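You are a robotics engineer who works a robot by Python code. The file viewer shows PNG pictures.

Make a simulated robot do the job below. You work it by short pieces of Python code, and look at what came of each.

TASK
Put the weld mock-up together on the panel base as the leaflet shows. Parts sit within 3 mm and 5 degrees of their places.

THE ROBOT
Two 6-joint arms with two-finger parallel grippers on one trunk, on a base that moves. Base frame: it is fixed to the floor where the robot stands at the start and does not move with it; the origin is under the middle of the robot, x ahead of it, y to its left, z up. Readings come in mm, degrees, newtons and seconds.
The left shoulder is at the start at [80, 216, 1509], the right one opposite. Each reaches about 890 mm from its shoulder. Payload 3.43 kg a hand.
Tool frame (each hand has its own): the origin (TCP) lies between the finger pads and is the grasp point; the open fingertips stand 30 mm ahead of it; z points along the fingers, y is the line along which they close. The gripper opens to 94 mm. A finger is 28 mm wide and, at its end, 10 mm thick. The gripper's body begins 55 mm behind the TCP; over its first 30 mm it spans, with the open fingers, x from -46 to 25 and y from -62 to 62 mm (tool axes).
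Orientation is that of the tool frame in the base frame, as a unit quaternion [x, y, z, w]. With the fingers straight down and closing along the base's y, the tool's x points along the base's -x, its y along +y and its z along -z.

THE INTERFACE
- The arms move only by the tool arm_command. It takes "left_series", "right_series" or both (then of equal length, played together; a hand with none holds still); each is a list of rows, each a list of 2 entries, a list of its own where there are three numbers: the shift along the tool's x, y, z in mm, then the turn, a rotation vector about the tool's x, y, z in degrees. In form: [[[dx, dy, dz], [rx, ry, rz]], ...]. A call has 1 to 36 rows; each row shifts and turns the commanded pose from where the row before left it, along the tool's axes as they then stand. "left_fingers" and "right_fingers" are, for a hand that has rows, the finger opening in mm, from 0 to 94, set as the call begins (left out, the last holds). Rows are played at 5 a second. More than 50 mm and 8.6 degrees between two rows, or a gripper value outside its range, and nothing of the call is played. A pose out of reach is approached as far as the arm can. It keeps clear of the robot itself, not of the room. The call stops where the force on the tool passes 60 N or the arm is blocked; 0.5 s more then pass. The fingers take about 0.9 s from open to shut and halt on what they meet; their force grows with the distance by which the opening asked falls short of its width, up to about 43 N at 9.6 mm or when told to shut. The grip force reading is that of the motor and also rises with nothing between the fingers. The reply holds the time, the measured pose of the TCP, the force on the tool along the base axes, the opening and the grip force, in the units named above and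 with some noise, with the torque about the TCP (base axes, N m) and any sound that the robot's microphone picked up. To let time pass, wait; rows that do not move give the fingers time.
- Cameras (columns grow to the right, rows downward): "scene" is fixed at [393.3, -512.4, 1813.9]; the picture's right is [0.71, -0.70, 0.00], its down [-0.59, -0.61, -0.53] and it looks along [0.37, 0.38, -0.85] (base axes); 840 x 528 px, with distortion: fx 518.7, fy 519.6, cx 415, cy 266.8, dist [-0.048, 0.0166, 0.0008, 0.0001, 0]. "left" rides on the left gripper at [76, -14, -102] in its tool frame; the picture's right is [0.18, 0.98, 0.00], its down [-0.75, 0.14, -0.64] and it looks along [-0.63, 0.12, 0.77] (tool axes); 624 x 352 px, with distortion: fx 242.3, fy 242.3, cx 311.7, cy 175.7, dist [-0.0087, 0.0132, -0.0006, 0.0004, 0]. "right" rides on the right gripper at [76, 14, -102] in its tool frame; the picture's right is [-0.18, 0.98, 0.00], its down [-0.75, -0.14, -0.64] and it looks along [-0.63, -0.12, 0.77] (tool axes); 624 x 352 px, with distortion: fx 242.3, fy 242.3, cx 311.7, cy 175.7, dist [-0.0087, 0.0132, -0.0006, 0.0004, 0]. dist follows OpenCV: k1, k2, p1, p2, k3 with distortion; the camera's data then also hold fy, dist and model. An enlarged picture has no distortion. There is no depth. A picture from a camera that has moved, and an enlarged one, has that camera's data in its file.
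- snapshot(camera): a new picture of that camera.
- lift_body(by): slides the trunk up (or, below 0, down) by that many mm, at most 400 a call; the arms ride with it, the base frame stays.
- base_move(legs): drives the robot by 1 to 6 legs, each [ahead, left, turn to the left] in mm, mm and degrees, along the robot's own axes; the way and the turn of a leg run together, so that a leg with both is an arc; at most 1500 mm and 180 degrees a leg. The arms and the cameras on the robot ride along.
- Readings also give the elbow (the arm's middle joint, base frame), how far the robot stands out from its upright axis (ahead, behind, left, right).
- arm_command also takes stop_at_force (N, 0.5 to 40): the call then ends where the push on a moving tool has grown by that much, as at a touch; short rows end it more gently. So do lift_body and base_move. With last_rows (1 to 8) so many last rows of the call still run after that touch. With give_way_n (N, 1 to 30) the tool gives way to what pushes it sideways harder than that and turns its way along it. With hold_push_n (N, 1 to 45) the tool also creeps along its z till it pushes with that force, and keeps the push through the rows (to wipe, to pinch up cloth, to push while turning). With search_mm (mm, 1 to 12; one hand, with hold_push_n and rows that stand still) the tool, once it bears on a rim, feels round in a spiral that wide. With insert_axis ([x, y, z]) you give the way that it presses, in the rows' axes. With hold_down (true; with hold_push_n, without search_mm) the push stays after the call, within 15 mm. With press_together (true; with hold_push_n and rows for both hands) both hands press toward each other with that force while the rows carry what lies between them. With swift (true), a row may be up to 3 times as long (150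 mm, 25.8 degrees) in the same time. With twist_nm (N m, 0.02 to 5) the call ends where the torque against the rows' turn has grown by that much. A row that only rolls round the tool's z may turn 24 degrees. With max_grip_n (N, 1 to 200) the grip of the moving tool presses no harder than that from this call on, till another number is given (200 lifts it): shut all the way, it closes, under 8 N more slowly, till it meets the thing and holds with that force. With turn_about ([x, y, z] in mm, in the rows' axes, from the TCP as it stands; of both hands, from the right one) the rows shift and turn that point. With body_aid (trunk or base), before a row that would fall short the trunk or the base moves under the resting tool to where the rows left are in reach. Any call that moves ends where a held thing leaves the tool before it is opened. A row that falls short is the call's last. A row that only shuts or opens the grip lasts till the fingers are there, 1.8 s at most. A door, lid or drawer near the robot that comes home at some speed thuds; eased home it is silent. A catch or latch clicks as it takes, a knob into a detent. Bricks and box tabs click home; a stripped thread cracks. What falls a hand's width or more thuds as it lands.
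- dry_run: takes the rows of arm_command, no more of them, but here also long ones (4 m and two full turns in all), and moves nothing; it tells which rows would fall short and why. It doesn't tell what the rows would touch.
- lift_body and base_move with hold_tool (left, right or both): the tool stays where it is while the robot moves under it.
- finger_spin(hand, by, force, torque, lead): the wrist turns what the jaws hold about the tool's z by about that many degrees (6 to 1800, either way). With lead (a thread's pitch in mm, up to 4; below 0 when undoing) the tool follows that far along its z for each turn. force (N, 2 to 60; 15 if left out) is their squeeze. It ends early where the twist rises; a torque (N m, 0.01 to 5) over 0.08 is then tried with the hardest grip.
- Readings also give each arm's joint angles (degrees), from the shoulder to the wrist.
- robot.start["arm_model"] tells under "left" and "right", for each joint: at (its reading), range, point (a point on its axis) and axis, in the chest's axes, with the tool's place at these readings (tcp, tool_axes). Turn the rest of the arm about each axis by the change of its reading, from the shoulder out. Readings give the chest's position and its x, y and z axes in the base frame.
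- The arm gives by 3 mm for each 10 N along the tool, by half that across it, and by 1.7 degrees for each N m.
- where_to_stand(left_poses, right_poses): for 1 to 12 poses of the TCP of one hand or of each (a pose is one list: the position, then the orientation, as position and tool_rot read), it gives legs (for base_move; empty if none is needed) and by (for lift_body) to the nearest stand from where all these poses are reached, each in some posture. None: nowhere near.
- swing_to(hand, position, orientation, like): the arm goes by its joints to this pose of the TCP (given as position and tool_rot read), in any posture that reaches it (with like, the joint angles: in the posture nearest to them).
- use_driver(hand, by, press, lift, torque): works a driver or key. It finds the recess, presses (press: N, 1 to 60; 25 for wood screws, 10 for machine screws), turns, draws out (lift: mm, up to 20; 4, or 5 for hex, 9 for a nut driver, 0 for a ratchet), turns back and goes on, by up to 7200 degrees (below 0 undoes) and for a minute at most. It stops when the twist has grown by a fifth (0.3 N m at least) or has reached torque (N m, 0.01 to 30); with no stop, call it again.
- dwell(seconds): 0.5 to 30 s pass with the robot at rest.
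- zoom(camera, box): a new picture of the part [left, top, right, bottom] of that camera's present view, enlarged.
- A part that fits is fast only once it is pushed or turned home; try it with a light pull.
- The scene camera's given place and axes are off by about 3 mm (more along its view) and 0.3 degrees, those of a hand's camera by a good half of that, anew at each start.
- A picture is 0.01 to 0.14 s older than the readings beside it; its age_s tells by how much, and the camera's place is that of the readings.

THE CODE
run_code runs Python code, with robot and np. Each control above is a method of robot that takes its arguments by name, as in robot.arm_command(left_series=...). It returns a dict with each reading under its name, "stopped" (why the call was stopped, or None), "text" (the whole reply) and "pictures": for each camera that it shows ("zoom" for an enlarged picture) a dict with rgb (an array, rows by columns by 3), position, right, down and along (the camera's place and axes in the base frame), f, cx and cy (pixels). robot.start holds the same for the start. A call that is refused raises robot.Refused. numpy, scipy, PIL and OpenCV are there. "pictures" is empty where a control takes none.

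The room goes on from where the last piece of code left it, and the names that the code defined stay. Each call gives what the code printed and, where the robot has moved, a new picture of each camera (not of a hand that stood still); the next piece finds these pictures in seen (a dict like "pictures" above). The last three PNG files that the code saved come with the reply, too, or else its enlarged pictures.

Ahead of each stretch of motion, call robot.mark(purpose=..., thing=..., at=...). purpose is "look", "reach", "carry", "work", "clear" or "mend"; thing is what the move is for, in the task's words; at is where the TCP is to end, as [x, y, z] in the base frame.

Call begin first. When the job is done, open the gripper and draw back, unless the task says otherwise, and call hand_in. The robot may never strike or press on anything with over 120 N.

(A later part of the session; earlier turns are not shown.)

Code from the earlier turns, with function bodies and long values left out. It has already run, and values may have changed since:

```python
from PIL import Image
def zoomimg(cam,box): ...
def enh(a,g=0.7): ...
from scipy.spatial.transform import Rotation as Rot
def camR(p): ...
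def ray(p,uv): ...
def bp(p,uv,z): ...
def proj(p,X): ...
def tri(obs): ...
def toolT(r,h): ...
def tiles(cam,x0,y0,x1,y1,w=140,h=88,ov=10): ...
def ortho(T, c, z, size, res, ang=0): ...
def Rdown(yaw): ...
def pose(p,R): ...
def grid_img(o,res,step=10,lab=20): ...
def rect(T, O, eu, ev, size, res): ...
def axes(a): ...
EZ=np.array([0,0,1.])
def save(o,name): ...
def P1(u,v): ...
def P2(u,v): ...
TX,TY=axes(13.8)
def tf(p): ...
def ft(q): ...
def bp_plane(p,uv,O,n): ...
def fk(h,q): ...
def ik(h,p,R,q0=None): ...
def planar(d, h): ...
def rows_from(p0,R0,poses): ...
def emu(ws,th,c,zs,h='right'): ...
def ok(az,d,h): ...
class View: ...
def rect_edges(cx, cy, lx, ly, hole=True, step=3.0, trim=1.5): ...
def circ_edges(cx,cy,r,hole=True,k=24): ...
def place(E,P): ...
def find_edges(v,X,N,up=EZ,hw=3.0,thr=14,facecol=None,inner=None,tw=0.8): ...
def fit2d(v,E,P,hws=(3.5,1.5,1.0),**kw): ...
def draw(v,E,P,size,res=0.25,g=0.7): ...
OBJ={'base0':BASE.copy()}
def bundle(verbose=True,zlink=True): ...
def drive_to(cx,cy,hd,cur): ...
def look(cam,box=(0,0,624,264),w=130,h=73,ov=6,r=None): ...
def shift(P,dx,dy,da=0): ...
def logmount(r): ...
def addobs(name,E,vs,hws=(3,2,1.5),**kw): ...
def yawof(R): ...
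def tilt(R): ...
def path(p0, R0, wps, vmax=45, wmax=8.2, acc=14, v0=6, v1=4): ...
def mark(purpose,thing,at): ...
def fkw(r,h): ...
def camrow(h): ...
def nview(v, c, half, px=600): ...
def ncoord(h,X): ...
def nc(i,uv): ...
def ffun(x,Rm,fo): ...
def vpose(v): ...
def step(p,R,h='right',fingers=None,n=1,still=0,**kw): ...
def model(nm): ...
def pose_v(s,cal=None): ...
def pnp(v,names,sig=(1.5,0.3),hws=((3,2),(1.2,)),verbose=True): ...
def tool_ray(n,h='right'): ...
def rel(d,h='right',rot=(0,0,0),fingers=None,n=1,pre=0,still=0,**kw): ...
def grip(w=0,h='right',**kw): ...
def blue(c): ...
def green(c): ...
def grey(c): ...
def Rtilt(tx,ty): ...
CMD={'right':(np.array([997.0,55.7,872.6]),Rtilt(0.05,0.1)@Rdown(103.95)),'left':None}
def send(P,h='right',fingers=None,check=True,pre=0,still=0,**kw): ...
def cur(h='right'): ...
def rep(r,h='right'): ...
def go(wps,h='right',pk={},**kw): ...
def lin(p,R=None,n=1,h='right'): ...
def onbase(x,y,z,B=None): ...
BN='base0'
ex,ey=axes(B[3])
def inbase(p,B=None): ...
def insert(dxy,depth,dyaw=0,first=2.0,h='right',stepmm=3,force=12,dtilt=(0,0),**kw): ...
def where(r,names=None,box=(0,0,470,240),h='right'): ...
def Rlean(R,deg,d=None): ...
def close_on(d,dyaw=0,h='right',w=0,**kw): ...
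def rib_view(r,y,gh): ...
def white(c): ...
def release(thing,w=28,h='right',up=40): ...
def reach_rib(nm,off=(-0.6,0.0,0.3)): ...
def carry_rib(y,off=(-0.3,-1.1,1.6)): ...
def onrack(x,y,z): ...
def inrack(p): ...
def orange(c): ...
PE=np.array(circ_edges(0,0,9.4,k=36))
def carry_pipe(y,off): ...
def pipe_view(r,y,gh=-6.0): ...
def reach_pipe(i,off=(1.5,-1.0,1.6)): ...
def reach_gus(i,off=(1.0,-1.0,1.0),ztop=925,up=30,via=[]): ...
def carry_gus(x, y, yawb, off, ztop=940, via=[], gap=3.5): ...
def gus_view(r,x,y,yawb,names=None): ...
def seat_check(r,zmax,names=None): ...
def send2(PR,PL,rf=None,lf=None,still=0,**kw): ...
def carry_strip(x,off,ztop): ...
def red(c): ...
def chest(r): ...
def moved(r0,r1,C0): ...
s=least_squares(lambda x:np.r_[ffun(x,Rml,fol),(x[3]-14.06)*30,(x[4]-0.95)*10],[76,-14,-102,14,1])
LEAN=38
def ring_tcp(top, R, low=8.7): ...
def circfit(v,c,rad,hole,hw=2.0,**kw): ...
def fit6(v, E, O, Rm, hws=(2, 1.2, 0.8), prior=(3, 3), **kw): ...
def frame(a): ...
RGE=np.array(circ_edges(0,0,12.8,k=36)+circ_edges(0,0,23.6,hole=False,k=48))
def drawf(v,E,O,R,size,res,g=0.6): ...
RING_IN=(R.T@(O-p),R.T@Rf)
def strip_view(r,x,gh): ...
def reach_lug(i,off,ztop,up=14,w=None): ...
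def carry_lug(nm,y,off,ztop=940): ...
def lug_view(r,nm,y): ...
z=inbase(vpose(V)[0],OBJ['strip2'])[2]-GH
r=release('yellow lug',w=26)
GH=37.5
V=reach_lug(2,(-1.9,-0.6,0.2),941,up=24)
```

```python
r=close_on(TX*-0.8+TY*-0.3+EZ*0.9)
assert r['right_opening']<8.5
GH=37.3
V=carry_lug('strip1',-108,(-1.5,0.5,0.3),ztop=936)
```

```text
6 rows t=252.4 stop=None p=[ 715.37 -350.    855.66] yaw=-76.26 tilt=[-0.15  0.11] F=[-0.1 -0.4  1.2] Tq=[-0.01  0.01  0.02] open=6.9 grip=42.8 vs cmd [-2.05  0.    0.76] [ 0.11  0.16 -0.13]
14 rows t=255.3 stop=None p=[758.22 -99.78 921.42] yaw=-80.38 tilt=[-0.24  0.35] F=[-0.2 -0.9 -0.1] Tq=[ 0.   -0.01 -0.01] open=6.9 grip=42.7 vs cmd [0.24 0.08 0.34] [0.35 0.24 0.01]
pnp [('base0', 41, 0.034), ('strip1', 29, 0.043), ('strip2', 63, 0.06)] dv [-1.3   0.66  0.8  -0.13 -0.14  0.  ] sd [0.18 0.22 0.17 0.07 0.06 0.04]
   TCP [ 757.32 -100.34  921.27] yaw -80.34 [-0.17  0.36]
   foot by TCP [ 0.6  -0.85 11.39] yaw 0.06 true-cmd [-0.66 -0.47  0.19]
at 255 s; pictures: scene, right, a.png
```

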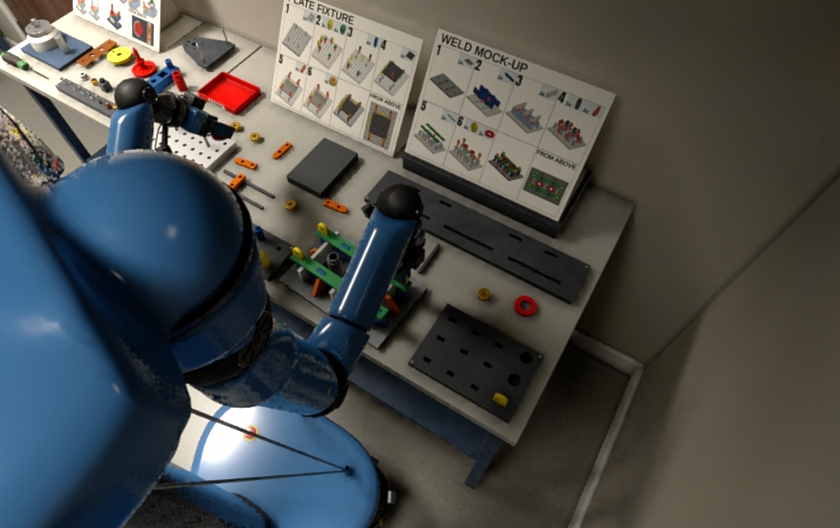

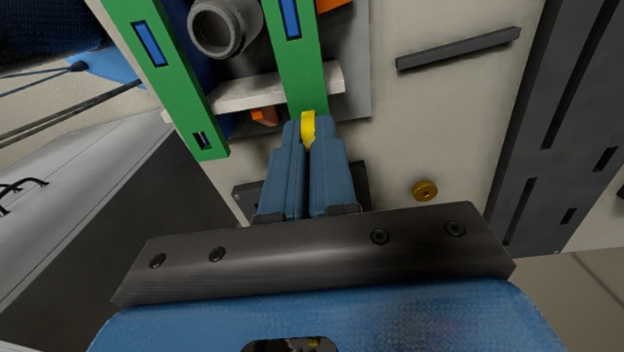

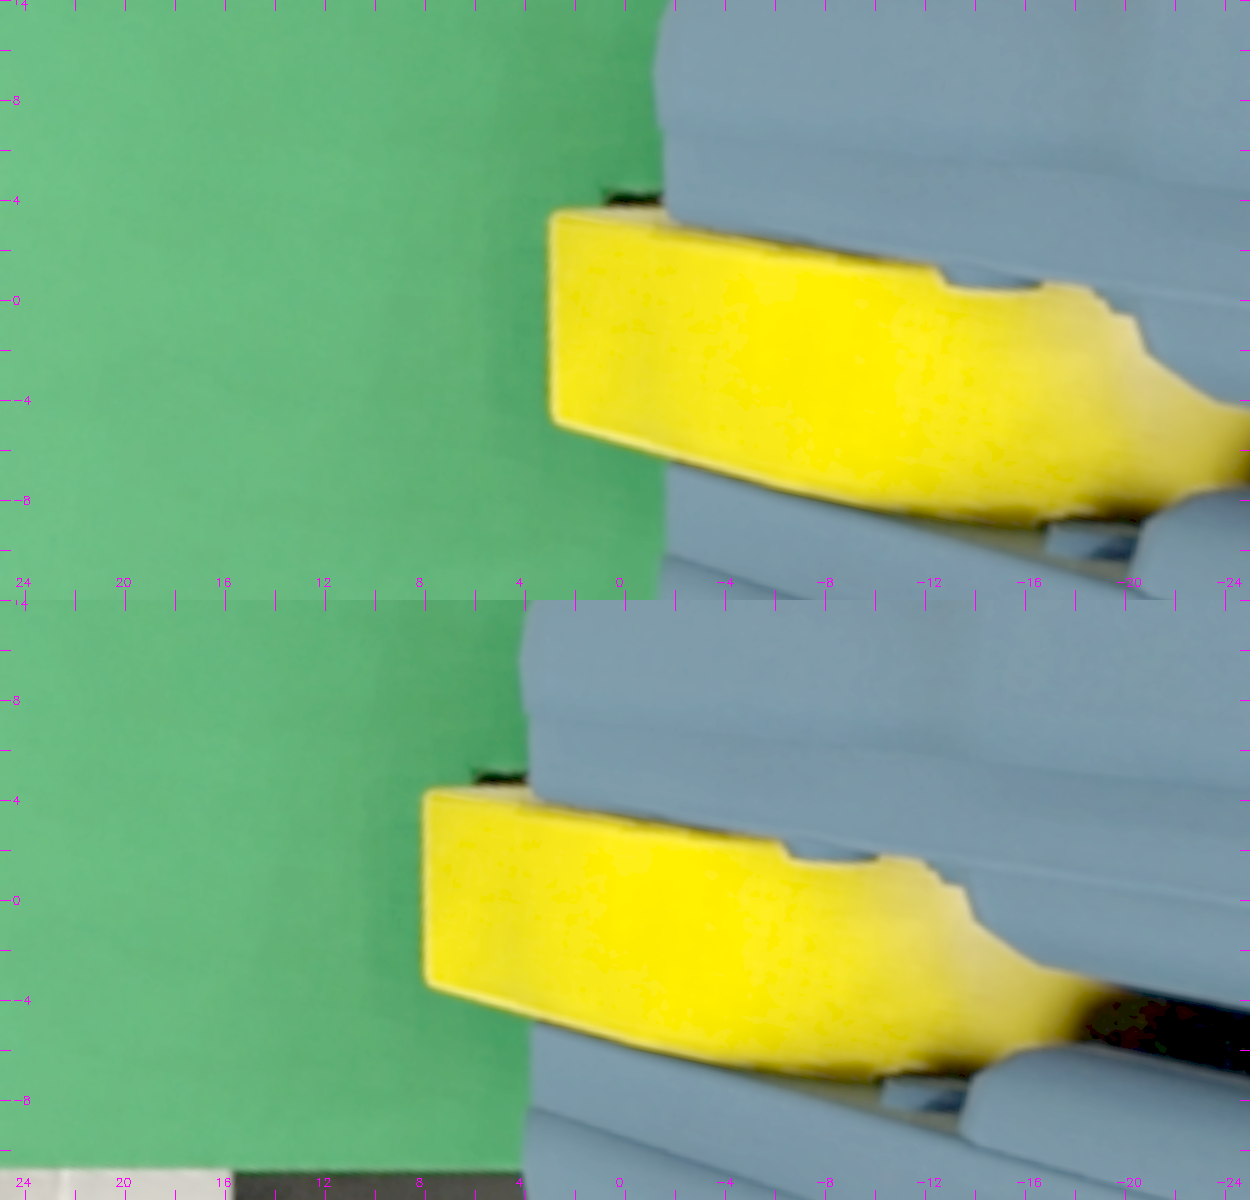

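```python
r=insert((-0.45,-0.45),11.4+0.6,first=1.0,stepmm=2.6,force=8)
V=lug_view(r,'strip1',-108); Image.open('a.png').resize((625,600)).save('b.png')
z=inbase(vpose(V)[0],OBJ['strip1'])[2]-GH
assert z<1.5 and not r['stopped']
r=release('yellow lug',w=26)
GH=37.5
V=reach_lug(3,(-1.3,-0.2,-0.3),940,up=24)
```

```text
8 rows t=257.1 stop=None p=[ 755.09 -101.01  910.35] yaw=-80.31 tilt=[-0.23  0.23] F=[0.2 1.1 2.7] Tq=[ 0.03 -0.01  0.03] open=6.9 grip=43.2 vs cmd [-2.52 -0.63  1.28] [0.23 0.23 0.09]
pnp [('base0', 39, 0.057), ('strip1', 30, 0.045), ('strip2', 65, 0.037)] dv [ 2.05  0.48 -0.56 -0.13  0.05  0.2 ] sd [0.15 0.23 0.15 0.06 0.05 0.05]
   TCP [ 756.71 -101.14  910.66] yaw -80.31 [-0.35  0.38]
   foot by TCP [-0.25 -1.51  0.79] yaw 0.08 true-cmd [-0.9  -0.76  1.59]
1 rows t=257.9 stop=None p=[ 756.5  -100.4   909.53] yaw=-80.39 tilt=[-0.27  0.22] F=[-0.3 -0.3  0.3] Tq=[ 0.02 -0.02  0.04] open=25.8 grip=0.1 vs cmd [-1.11 -0.01  0.45] [0.22 0.27 0.01]
14 rows t=261.0 stop=None p=[ 730.05 -403.22  853.03] yaw=-76.39 tilt=[-0.37  0.15] F=[-0.2  1.2  0.4] Tq=[0.01 0.   0.01] open=25.8 grip=0.1 vs cmd [-0.67  0.1  -1.47] [ 0.15  0.37 -0.26]
pnp [('rack2', 66, 0.059)] dv [-0.33  0.01 -0.63  0.18 -0.09 -0.03] sd [0.18 0.43 0.32 0.14 0.08 0.05]
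   TCP [ 730.27 -403.77  853.4 ] yaw -76.40 [-0.31  0.  ]
true-cmd [-0.44 -0.45 -1.1 ] lug-TCP [-0.77  0.45  0.8 ] yaw 0.27
at 261 s; pictures: scene, right, b.png, a.png
```

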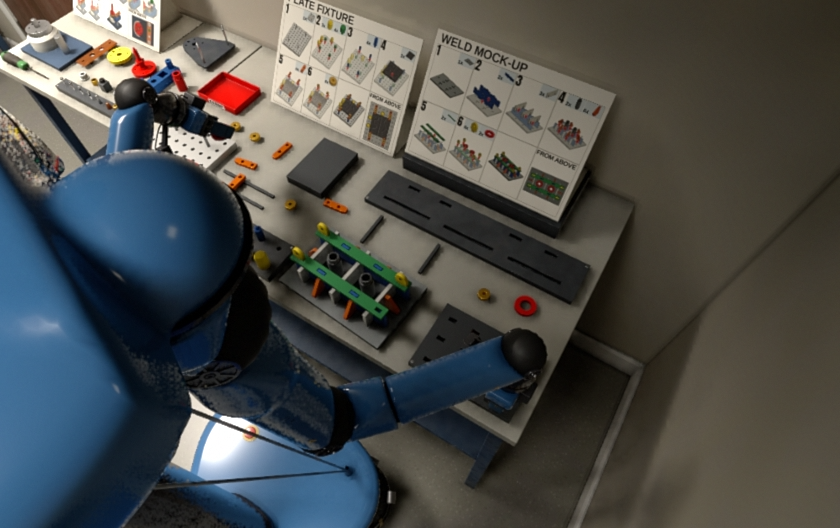

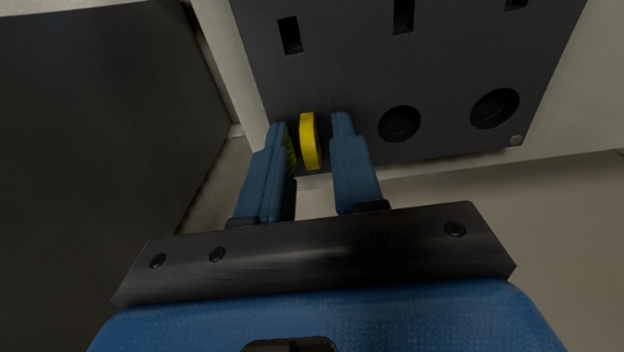

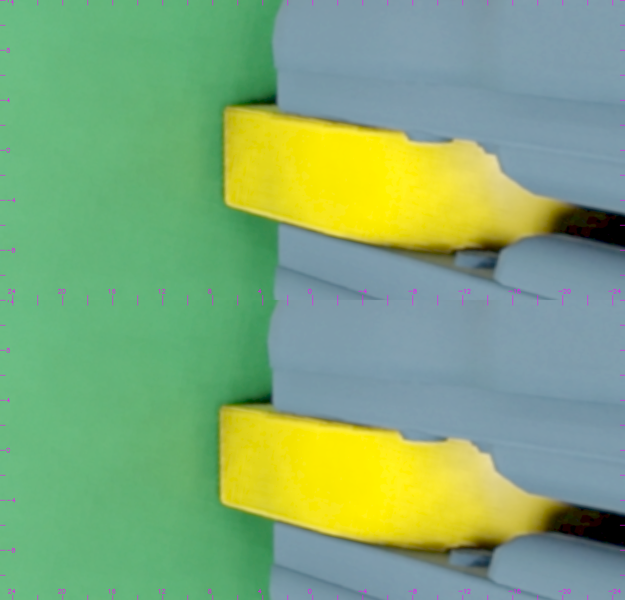

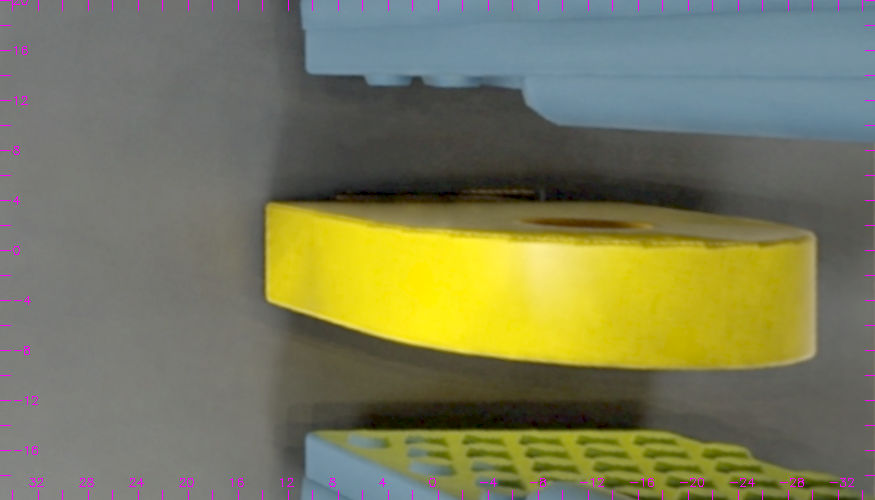

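```python
r=close_on(TX*-0.6+TY*0.2+EZ*0.7)
assert r['right_opening']<8.5
GH=37.5
V=carry_lug('strip2',-108,(-1.2,-0.1,0.5),ztop=936)
```

```text
6 rows t=262.7 stop=None p=[ 730.75 -402.8   853.5 ] yaw=-76.37 tilt=[ 0.04 -0.18] F=[-0.4  0.  -0.4] Tq=[-0.03  0.01 -0.01] open=6.7 grip=43.3 vs cmd [ 0.66  0.47 -1.7 ] [-0.18 -0.04 -0.24]
15 rows t=265.8 stop=None p=[ 677.45 -112.53  922.28] yaw=-80.26 tilt=[-0.08 -0.13] F=[ 0.1 -0.3 -0.7] Tq=[ 0.06 -0.01 -0.04] open=6.7 grip=42.9 vs cmd [-1.71  0.37  1.2 ] [-0.13  0.08  0.07]
pnp [('base0', 46, 0.089), ('strip1', 26, 0.046), ('strip2', 36, 0.037)] dv [ 0.28 -0.56 -0.16  0.17 -0.02 -0.01] sd [0.17 0.22 0.14 0.06 0.05 0.05]
   TCP [ 678.03 -112.33  922.44] yaw -80.25 [-0.07 -0.33]
   foot by TCP [ 0.1   0.45 12.37] yaw 0.09 true-cmd [-1.13  0.58  1.37]
at 266 s; pictures: scene, right, a.png
```

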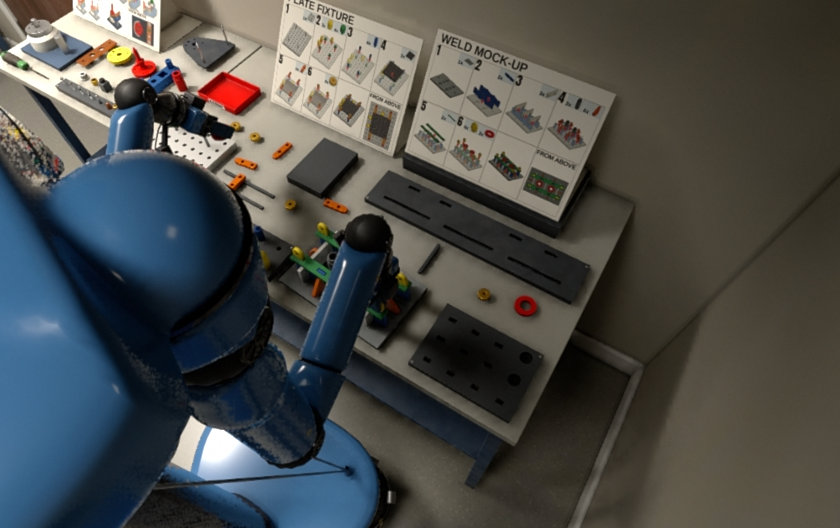

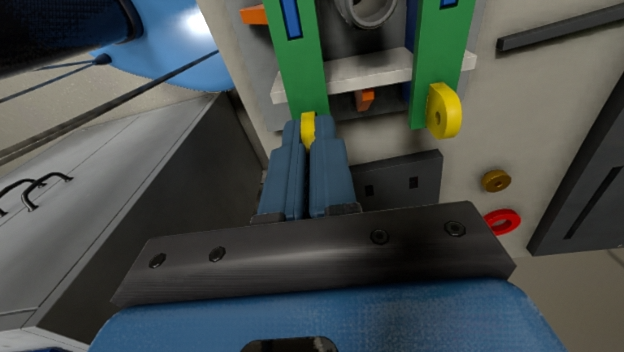

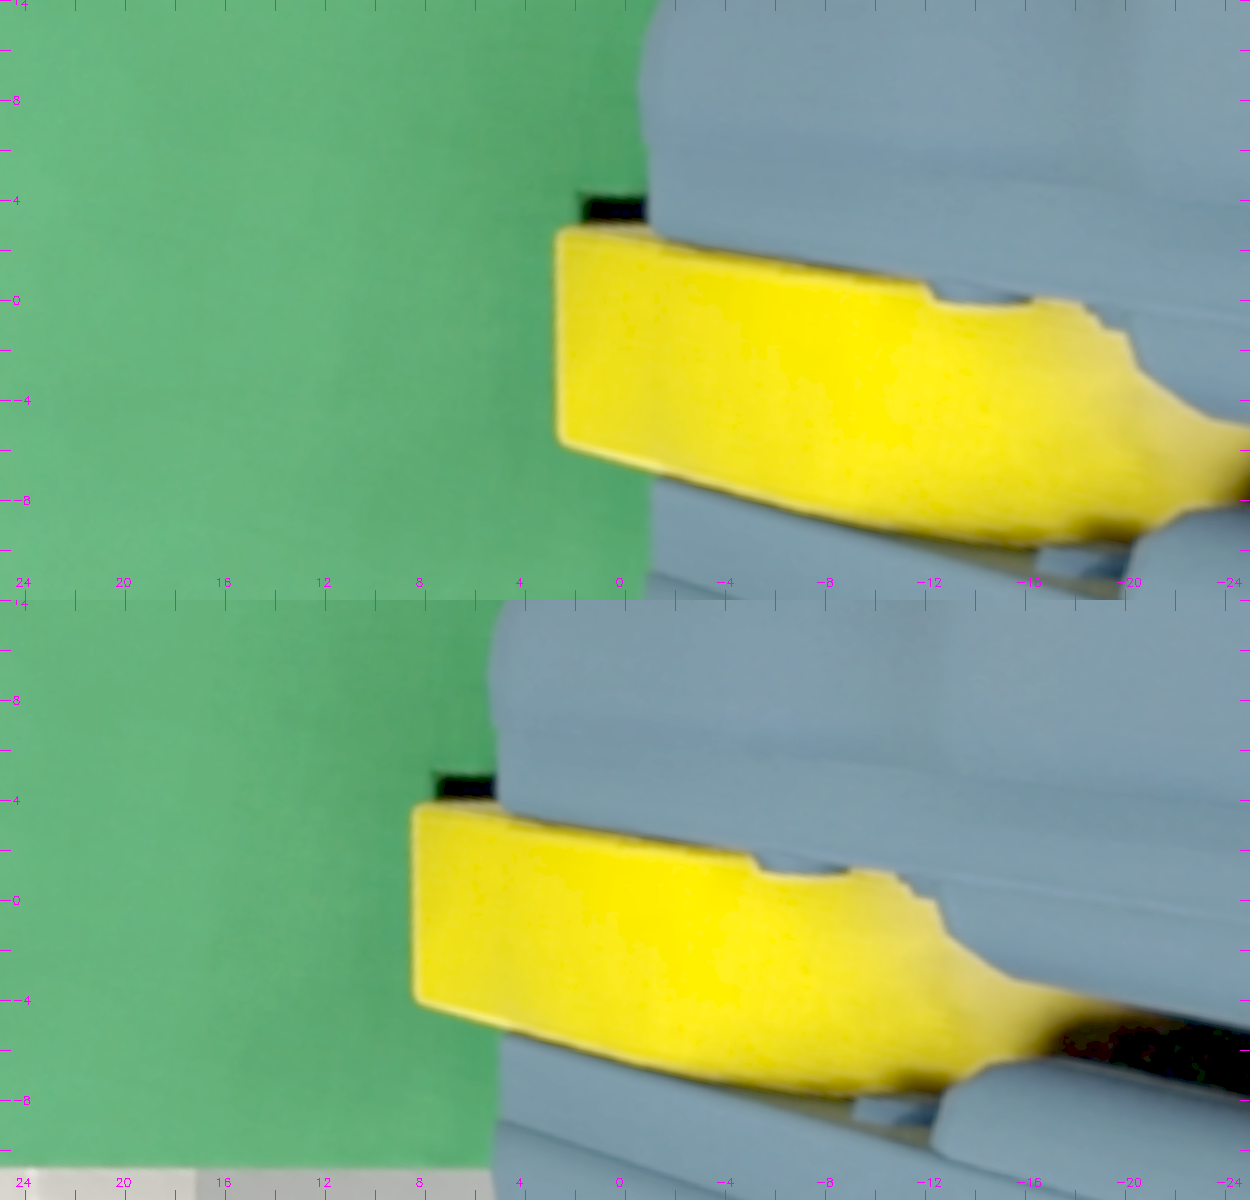

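```python
r=insert((-0.05,-0.1),12.4+0.6,first=2.5,stepmm=2.7,force=8)
V=lug_view(r,'strip2',-108); Image.open('a.png').resize((625,600)).save('b.png')
z=inbase(vpose(V)[0],OBJ['strip2'])[2]-GH
assert z<1.5 and not r['stopped']
print('rack 1 front',tf(P1(1250,405)))
mark('clear','yellow lug',CMD['right'][0]); r=send([],fingers=30,still=1,check=False)
p0,R0=CMD['right']; g=np.r_[OBJ['ring1'][:2],837.5]-np.array([-0.8,0,0]); Rg=Rdown(OBJ[BN][3]-90)
PR=path(p0,R0,[(p0+[0,0,26],R0,0),(np.r_[p0[:2],944],R0,14),(np.r_[p0[:2]*0.35+g[:2]*0.65,944],None,60),(np.r_[g[:2],880],Rg,25),(g,Rg,0)])
Rl=Rlean(Rdown(OBJ[BN][3]),LEAN,ex); nrm=Rl@RING_IN[1][:,2]; Rl=Rot.from_rotvec(np.cross(nrm,EZ)).as_matrix()@Rl; print(np.degrees(nrm[:2]))
topt=onbase(0,45,68.2+4.5+9.8); hl=topt-Rl@RING_IN[0]-np.array([-2.2,1.5,0.8])
p0l,R0l=CMD['left']
PLf=path(p0l,R0l,[(np.r_[hl[:2],hl[2]+62],Rl,45),(hl,Rl,0)],vmax=36)
PLf=[CMD['left']]*3+PLf
print(len(PR),len(PLf))
mark('reach','red ring',g)
r=send2(PR,PLf,rf=58,still=1)
```

```text
7 rows t=267.4 stop=None p=[ 678.19 -112.8   909.57] yaw=-80.21 tilt=[-0.1 -0. ] F=[-0.6  0.7  0. ] Tq=[ 0.04 -0.02 -0.03] open=6.7 grip=43.0 vs cmd [-0.93  0.21  1.49] [-0.    0.1   0.13]
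pnp [('base0', 38, 0.075), ('strip1', 26, 0.043), ('strip2', 34, 0.03)] dv [ 0.01 -0.08 -1.1   0.27 -0.07  0.  ] sd [0.18 0.21 0.15 0.06 0.06 0.06]
   TCP [ 678.15 -113.01  909.7 ] yaw -80.18 [-0.07 -0.34]
   foot by TCP [ 0.11 -0.25 -0.37] yaw 0.15 true-cmd [-0.97  0.    1.62]
rack 1 front [ 878.8  -518.81  820.  ]
1 rows t=268.2 stop=None p=[ 678.27 -112.71  909.27] yaw=-80.21 tilt=[-0.11 -0.01] F=[-0.6 -0.2  0.1] Tq=[0.   0.01 0.  ] open=29.7 grip=0.1 vs cmd [-0.85  0.3   1.2 ] [-0.01  0.11  0.13]
[ 0.63 -0.03]
13 18
t=272.3 stop=None p=[681.75  44.6  918.03] yaw=9.36 tilt=[35.47  5.55] F=[1.3 0.1 0.3] Tq=[0.03 0.01 0.01] open=46.6 grip=42.6 vs cmd [-5.06  2.14 -1.44] [-0.21 -0.22 -0.31]
t=272.3 stop=None p=[ 934.51 -302.72  836.18] yaw=-80.24 tilt=[-0.12 -0.01] F=[-0.4 -0.3 -0.4] Tq=[0.02 0.   0.03] open=57.6 grip=0.1 vs cmd [ 0.02  0.16 -1.32] [-0.01  0.12  0.09]
at 272 s; pictures: scene, right, left, a.png, b.png
```

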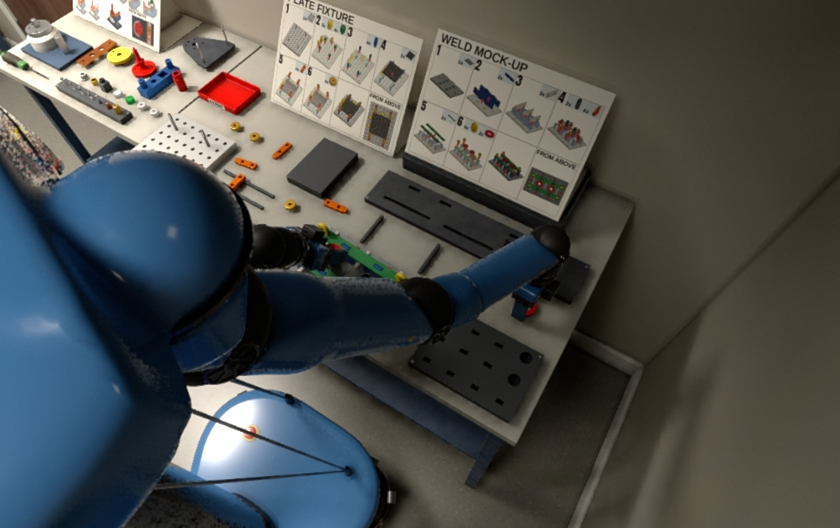

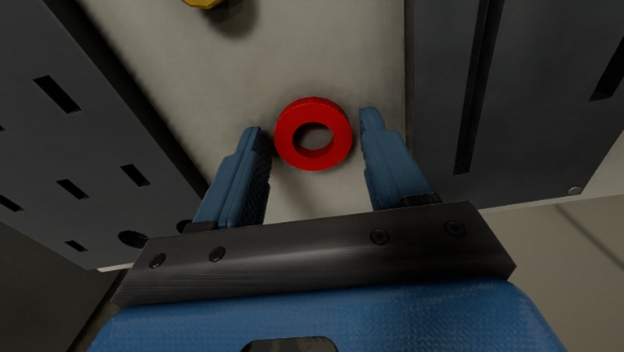

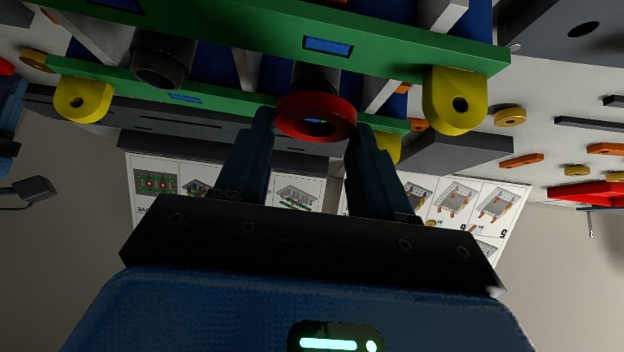

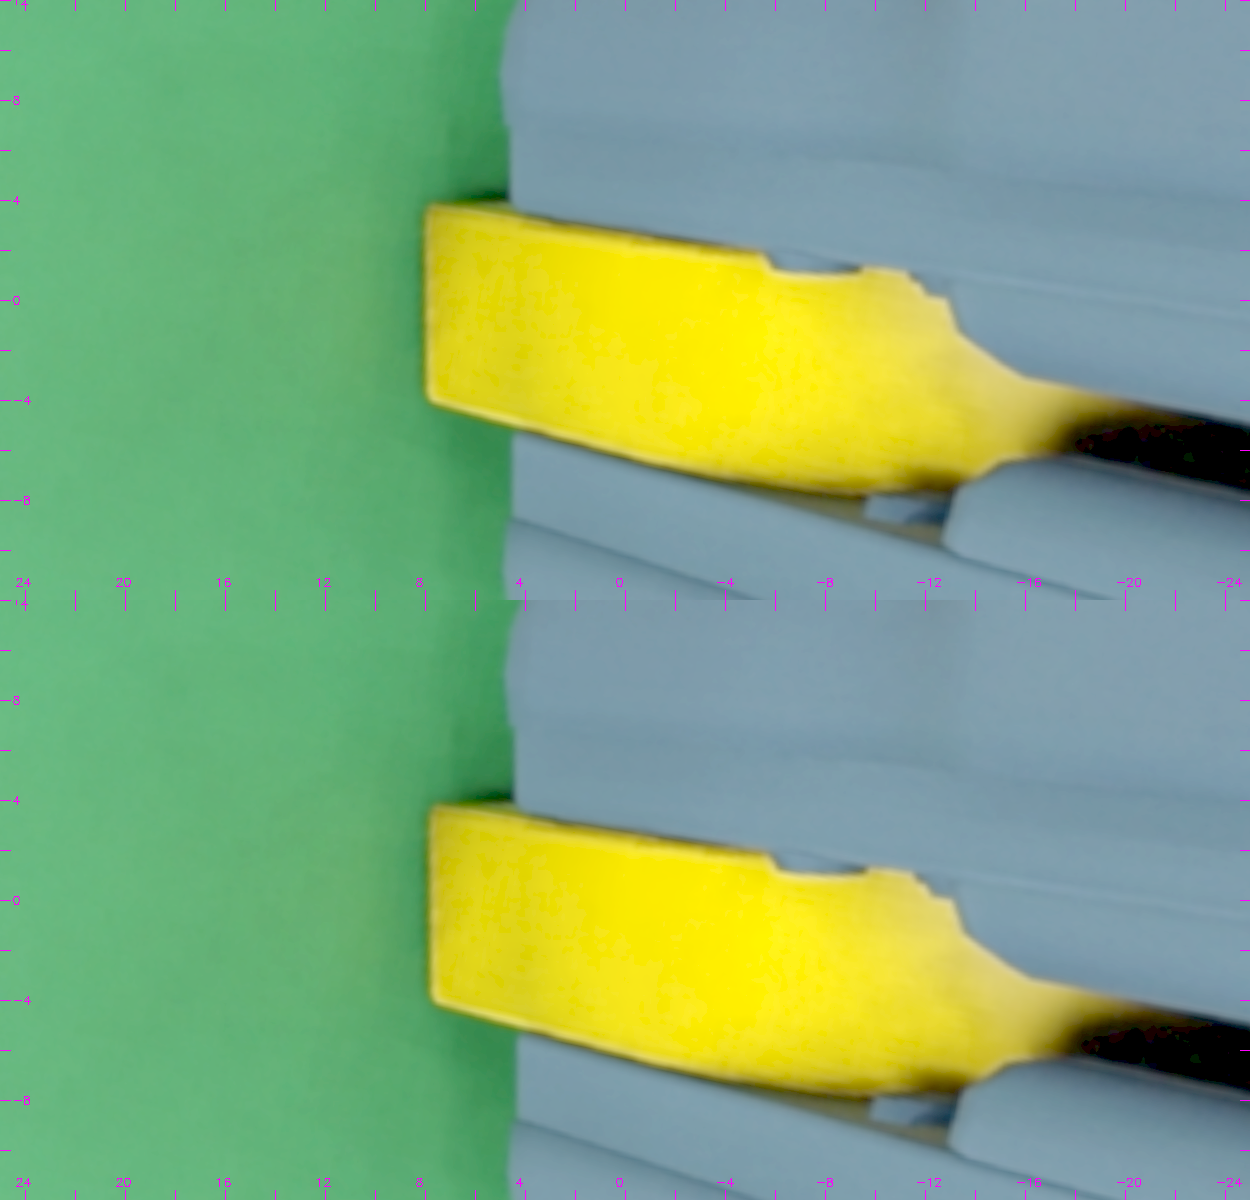

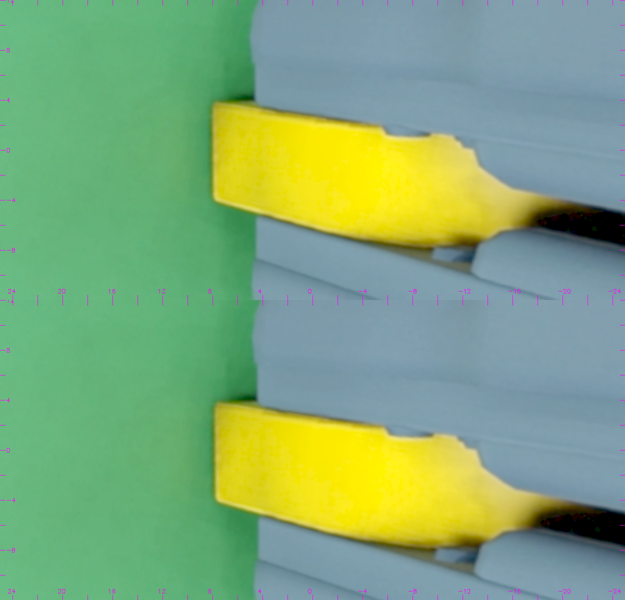

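```python
import inspect
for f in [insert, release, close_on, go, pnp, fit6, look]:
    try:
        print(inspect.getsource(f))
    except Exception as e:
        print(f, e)
print(RING_IN)
print(r['text'])
VL=look('left',r=r)
save(enh(VL.rgb) if hasattr(VL,'rgb') else VL.img,'a.png')
```

```text
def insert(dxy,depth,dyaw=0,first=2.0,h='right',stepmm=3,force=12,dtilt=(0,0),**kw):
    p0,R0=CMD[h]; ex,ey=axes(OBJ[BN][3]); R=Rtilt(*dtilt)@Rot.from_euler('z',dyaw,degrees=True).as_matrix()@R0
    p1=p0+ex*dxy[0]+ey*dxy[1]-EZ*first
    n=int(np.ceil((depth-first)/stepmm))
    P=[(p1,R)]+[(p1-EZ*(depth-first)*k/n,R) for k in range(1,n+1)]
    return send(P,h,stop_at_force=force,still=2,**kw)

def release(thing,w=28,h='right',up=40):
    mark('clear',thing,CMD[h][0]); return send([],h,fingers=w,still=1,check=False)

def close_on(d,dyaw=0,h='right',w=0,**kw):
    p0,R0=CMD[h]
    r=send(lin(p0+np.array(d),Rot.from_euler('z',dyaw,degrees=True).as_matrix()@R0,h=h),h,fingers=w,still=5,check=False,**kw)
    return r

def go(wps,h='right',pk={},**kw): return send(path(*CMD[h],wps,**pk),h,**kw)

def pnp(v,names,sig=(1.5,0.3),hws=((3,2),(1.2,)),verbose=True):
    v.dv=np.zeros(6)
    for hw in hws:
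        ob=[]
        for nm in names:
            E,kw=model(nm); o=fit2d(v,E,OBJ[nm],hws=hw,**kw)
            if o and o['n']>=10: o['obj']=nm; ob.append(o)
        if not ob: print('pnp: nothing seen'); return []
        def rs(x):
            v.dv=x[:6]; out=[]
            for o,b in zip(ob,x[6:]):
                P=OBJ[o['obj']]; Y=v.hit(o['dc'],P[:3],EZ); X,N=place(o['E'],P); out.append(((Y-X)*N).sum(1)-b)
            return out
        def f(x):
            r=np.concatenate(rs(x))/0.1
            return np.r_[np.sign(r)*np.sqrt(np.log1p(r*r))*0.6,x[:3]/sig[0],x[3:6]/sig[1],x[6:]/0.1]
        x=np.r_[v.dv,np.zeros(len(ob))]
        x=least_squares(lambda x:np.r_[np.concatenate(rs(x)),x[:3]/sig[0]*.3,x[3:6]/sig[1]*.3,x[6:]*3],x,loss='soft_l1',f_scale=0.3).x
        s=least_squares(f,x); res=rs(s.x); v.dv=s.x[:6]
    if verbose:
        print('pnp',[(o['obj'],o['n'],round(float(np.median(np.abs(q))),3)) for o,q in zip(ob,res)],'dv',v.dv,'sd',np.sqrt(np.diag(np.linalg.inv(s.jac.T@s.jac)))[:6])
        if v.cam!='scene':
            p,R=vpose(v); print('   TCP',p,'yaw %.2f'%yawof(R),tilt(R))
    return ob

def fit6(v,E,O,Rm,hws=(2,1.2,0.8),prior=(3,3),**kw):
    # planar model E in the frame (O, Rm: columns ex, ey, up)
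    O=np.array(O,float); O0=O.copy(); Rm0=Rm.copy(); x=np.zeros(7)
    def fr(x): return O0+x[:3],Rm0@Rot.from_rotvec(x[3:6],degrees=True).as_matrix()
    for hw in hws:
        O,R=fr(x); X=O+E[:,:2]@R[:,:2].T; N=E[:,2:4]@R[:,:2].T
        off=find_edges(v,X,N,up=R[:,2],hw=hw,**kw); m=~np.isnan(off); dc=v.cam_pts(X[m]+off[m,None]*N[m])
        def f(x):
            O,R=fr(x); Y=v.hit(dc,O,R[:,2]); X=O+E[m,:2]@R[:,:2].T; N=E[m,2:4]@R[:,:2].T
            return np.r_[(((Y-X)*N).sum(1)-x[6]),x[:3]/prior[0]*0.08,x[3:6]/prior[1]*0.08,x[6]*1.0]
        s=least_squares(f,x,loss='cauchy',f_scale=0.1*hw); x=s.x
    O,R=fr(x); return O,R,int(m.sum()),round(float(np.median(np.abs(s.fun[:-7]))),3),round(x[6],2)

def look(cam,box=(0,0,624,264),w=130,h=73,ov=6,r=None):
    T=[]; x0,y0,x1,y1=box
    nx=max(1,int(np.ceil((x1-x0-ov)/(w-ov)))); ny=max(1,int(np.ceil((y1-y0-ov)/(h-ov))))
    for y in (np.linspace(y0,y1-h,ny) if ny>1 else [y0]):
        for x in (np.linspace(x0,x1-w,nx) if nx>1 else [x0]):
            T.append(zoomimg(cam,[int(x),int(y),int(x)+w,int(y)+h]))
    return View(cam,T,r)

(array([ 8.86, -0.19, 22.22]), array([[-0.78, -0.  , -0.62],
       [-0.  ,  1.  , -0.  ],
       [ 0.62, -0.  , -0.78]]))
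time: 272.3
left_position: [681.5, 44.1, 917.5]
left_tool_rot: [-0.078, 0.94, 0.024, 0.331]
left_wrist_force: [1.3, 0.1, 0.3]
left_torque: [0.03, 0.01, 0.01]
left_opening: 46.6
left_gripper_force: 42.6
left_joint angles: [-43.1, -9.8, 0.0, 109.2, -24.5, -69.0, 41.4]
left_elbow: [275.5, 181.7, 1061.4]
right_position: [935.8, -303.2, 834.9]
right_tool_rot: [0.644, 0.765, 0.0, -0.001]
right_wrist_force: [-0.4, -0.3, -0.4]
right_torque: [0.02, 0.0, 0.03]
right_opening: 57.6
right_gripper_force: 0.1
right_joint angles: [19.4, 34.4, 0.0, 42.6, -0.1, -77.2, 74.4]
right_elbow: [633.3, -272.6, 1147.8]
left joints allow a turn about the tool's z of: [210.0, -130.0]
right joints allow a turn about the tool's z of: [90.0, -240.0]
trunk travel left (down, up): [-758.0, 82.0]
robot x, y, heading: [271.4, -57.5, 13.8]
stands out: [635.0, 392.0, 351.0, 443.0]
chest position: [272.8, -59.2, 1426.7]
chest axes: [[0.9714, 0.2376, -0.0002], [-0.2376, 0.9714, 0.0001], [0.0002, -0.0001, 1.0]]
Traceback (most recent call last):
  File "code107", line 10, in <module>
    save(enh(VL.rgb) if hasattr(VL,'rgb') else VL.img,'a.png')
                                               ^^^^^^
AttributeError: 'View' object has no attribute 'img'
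at 272 s; pictures: 2299_zoom.png, 2300_zoom.png, 2301_zoom.png
```

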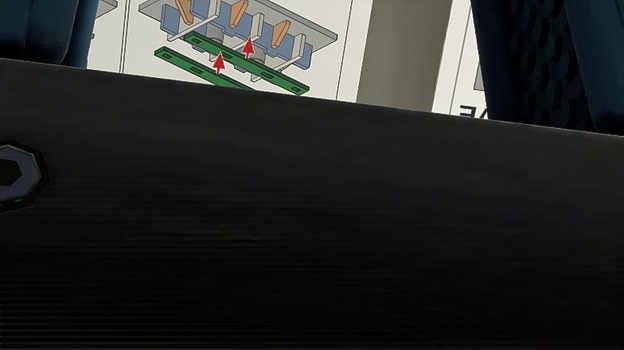

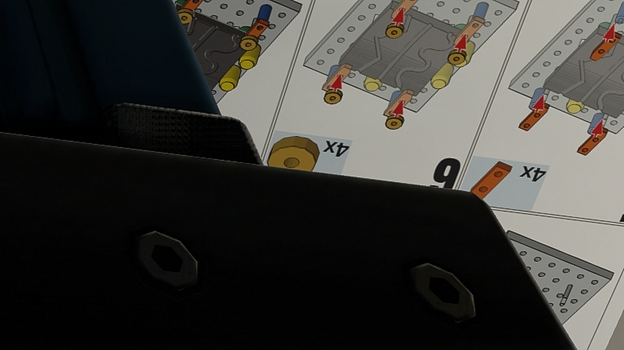

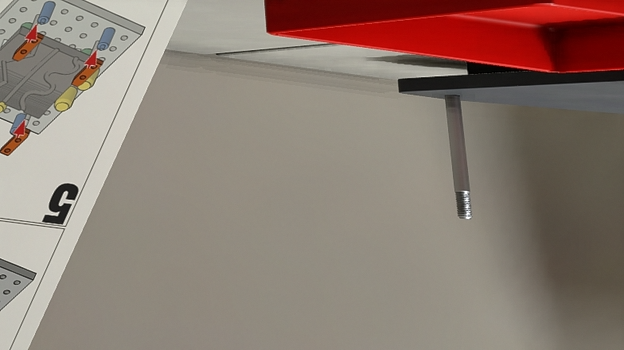

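```python
print([a for a in dir(VL) if not a.startswith('__')])
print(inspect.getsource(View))
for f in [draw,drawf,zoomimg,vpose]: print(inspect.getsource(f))
z=zoomimg('left',[160,20,470,195])
save(z['rgb'] if isinstance(z,dict) else z,'a.png')
s=robot.snapshot(camera='left')
save(s['pictures']['left']['rgb'],'b.png')
```

```text
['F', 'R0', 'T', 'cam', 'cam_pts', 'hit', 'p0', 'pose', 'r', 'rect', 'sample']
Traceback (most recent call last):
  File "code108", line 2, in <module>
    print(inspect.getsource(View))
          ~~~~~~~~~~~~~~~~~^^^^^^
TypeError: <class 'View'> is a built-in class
at 272 s; pictures: none, as the robot has not moved
```

```python
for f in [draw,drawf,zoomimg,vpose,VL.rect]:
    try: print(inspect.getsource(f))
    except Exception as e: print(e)
z=zoomimg('left',[160,20,470,195])
print(type(z), z.keys() if isinstance(z,dict) else '')
save(z['rgb'] if isinstance(z,dict) else z,'a.png')
s=robot.snapshot(camera='left')
save(s['pictures']['left']['rgb'],'b.png')
ob=pnp(VL,['strip1','strip2'])
ob=pnp(VL,['strip1','strip2',BN])
```

```text
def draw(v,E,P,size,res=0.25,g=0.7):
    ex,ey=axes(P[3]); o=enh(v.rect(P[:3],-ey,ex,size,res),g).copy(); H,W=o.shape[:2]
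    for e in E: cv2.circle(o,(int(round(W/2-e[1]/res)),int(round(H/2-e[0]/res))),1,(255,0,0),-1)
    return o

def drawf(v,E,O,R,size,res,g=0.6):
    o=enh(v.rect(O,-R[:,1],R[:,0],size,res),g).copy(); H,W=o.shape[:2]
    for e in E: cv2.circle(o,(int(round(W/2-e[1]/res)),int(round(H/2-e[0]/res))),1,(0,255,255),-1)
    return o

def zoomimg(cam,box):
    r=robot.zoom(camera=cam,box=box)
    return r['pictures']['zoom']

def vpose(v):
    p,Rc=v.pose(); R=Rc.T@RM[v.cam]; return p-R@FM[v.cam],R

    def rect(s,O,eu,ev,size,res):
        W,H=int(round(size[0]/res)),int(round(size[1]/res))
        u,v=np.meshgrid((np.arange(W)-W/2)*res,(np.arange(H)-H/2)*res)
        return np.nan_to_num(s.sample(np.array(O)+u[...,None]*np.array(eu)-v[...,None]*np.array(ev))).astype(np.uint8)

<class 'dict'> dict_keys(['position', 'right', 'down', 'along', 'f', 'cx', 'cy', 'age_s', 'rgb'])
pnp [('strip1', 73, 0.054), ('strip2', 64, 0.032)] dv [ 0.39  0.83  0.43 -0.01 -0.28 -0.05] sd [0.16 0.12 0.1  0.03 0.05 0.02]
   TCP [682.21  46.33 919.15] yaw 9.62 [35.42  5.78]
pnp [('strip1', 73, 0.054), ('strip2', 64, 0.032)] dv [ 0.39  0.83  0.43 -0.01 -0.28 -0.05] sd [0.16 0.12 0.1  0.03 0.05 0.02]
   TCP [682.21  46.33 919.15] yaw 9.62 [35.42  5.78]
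at 272 s; pictures: a.png, b.png
```

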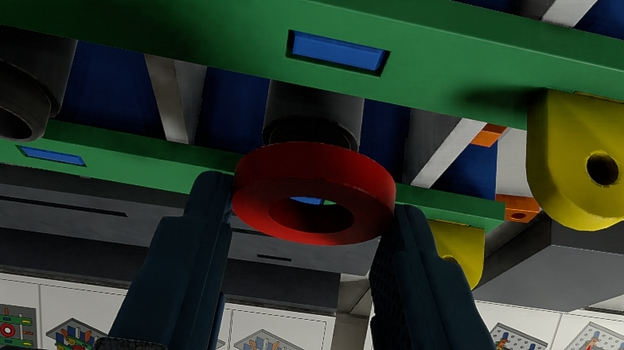

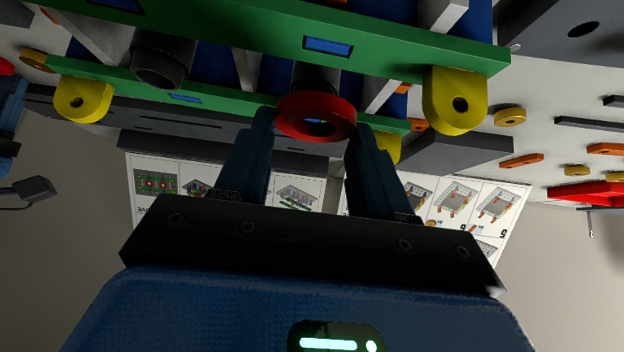

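```python
p,R=vpose(VL)
top=p+R@RING_IN[0]; Rr=R@RING_IN[1]
print('pred ring top',inbase(top),'up',Rr[:,2])
O,Rf,n,res,b=fit6(VL,RGE,top,Rr,facecol=red,thr=6,inner=1.5)
print('fit',inbase(O),Rf[:,2],n,res,b)
ex,ey=axes(OBJ[BN][3])
print('up in panel',Rf[:,2]@ex,Rf[:,2]@ey, 'bottom',inbase(O-9.8*Rf[:,2]))
print('in tool',R.T@(O-p))
a=drawf(VL,RGE,O,Rf,(80,80),0.15)
# pipe top rectified
Pp=np.r_[onbase(0,45,68.2),OBJ[BN][3]]
th=np.linspace(0,2*np.pi,60,endpoint=False)
C12=np.c_[12.5*np.cos(th),12.5*np.sin(th),np.cos(th),np.sin(th)]
b_=draw(VL,C12,np.r_[onbase(0,45,66.5),OBJ[BN][3]],(80,80),0.15,0.5)
c_=draw(VL,np.r_[C12,PE[:,:4]],np.r_[onbase(0,-45,68.2),OBJ[BN][3]],(80,80),0.15,0.5)
save(np.hstack([a,b_,c_]),'a.png')
```

```text
pred ring top [-1.89 47.67 81.4 ] up [-0.  0.  1.]
fit [-0.76 47.68 80.89] [-0.01 -0.    1.  ] 79 0.048 0.09
up in panel -0.007432279181756046 -0.0005031915867610167 bottom [-0.69 47.69 71.09]
in tool [ 8.3  -0.17 23.32]
at 272 s; pictures: a.png
```

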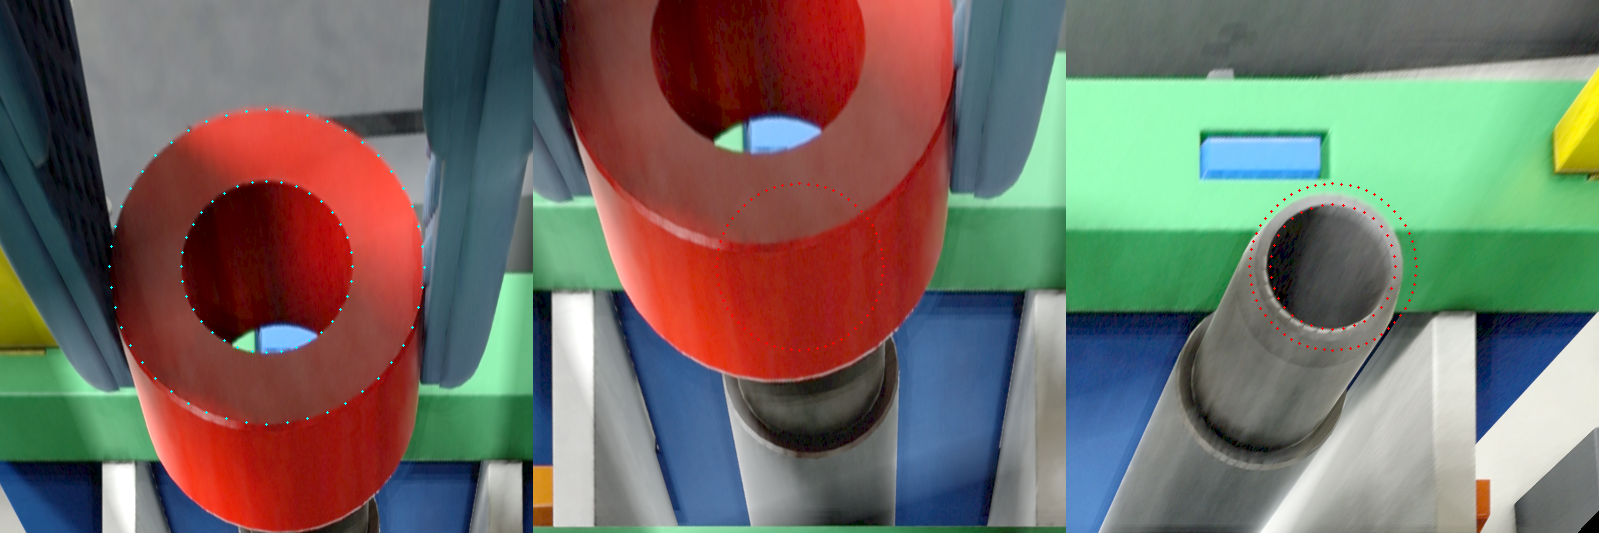

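```python
def circ(r_): return np.c_[r_*np.cos(th),r_*np.sin(th),np.cos(th),np.sin(th)]
ims=[draw(VL,np.r_[circ(12.5),circ(15)],np.r_[onbase(0,y,58),OBJ[BN][3]],(50,50),0.08,0.45) for y in (45,-45)]
save(np.hstack(ims),'a.png')
o=fit2d(VL,PE,np.r_[onbase(0,-45,68.2),OBJ[BN][3]],hws=(1.5,1))
print({k:v for k,v in o.items() if k not in('dc','E')} if o else None)
```

```text
{'P': array([706.4 , -43.09, 883.08,  -0.85]), 'res': array([ 0.08,  0.06,  0.05,  0.07, -0.  , -0.  , -0.04, -0.05, -0.08, -0.12, -0.14, -0.13, -0.03, -0.02,  0.36,  0.36,  0.41,  0.42,  0.4 ,  0.06,  0.04,
        0.01, -0.03, -0.01, -0.21, -0.5 , -0.45, -0.49,  0.04, -0.07, -0.3 , -0.67, -0.69,  0.09,  0.09]), 'v': <View object at 0x7f62ade81250>, 'n': 35, 'bias': np.float64(-0.026444928038383442), 'mad': np.float64(0.0825110771935374)}
at 272 s; pictures: a.png
```

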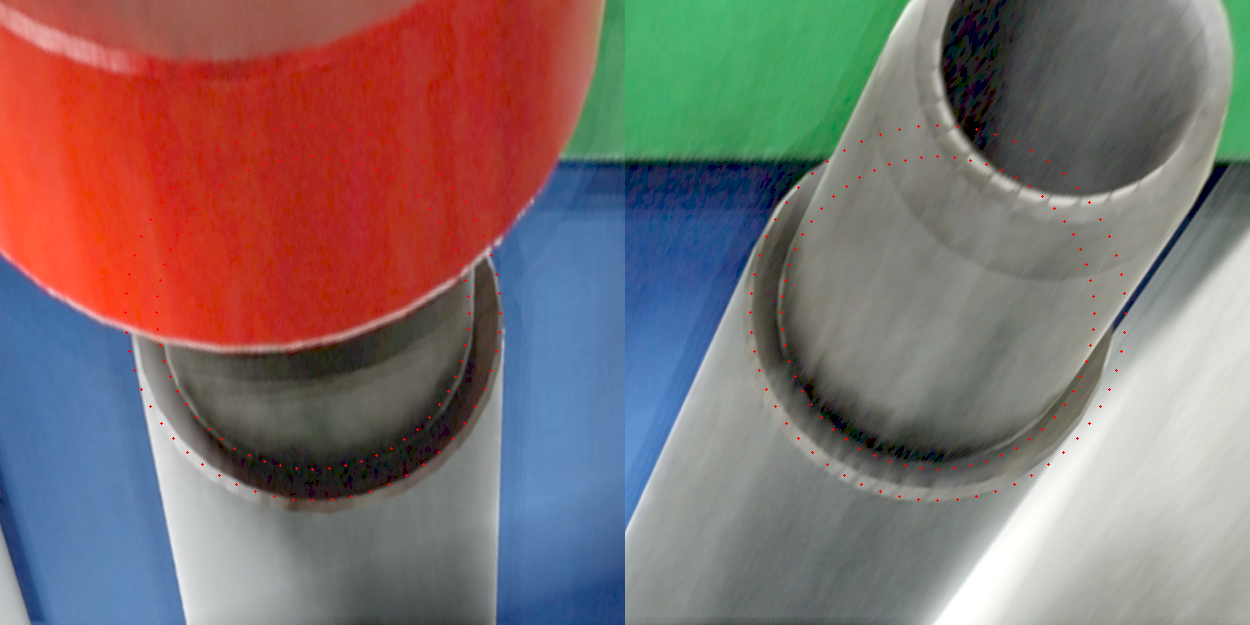

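```python
mark('carry','red ring',CMD['left'][0]+np.array([0.5,-3,-14]))
r=insert((0.0,-3.0),14.6,h='left',first=1.5,force=8)
print(r['stopped'],r['left_position'],r['left_wrist_force'],r['left_opening'])
VL=look('left',r=r)
ob=pnp(VL,['strip1','strip2'])
p,R=vpose(VL)
top=p+R@np.array([8.3,-0.17,23.3]); Rr=R@RING_IN[1]
print('pred',inbase(top))
O,Rf,n,res,b=fit6(VL,RGE,top,Rr,facecol=red,thr=6,inner=1.5)
print('fit',inbase(O),Rf[:,2],n,res,b)
save(drawf(VL,RGE,O,Rf,(110,110),0.15),'a.png')
```

```text
8 rows t=274.1 stop=None p=[683.7   43.24 905.64] yaw=9.28 tilt=[35.45  5.59] F=[-0.2 -0.1  3.6] Tq=[-0.02  0.03 -0.01] open=46.6 grip=42.8 vs cmd [-3.6   3.73  0.78] [-0.09 -0.18 -0.39]
None [684.5, 42.6, 906.2] [-0.2, -0.1, 3.6] 46.6
pnp [('strip1', 67, 0.055), ('strip2', 89, 0.051)] dv [-0.78  0.85  0.88  0.1  -0.22  0.08] sd [0.13 0.09 0.09 0.03 0.04 0.01]
   TCP [684.    44.03 905.99] yaw 9.52 [35.5   5.71]
pred [ 0.64 45.1  67.77]
fit [ 0.65 45.1  67.73] [-0.01 -0.    1.  ] 78 0.037 0.07
at 274 s; pictures: scene, left, a.png
```

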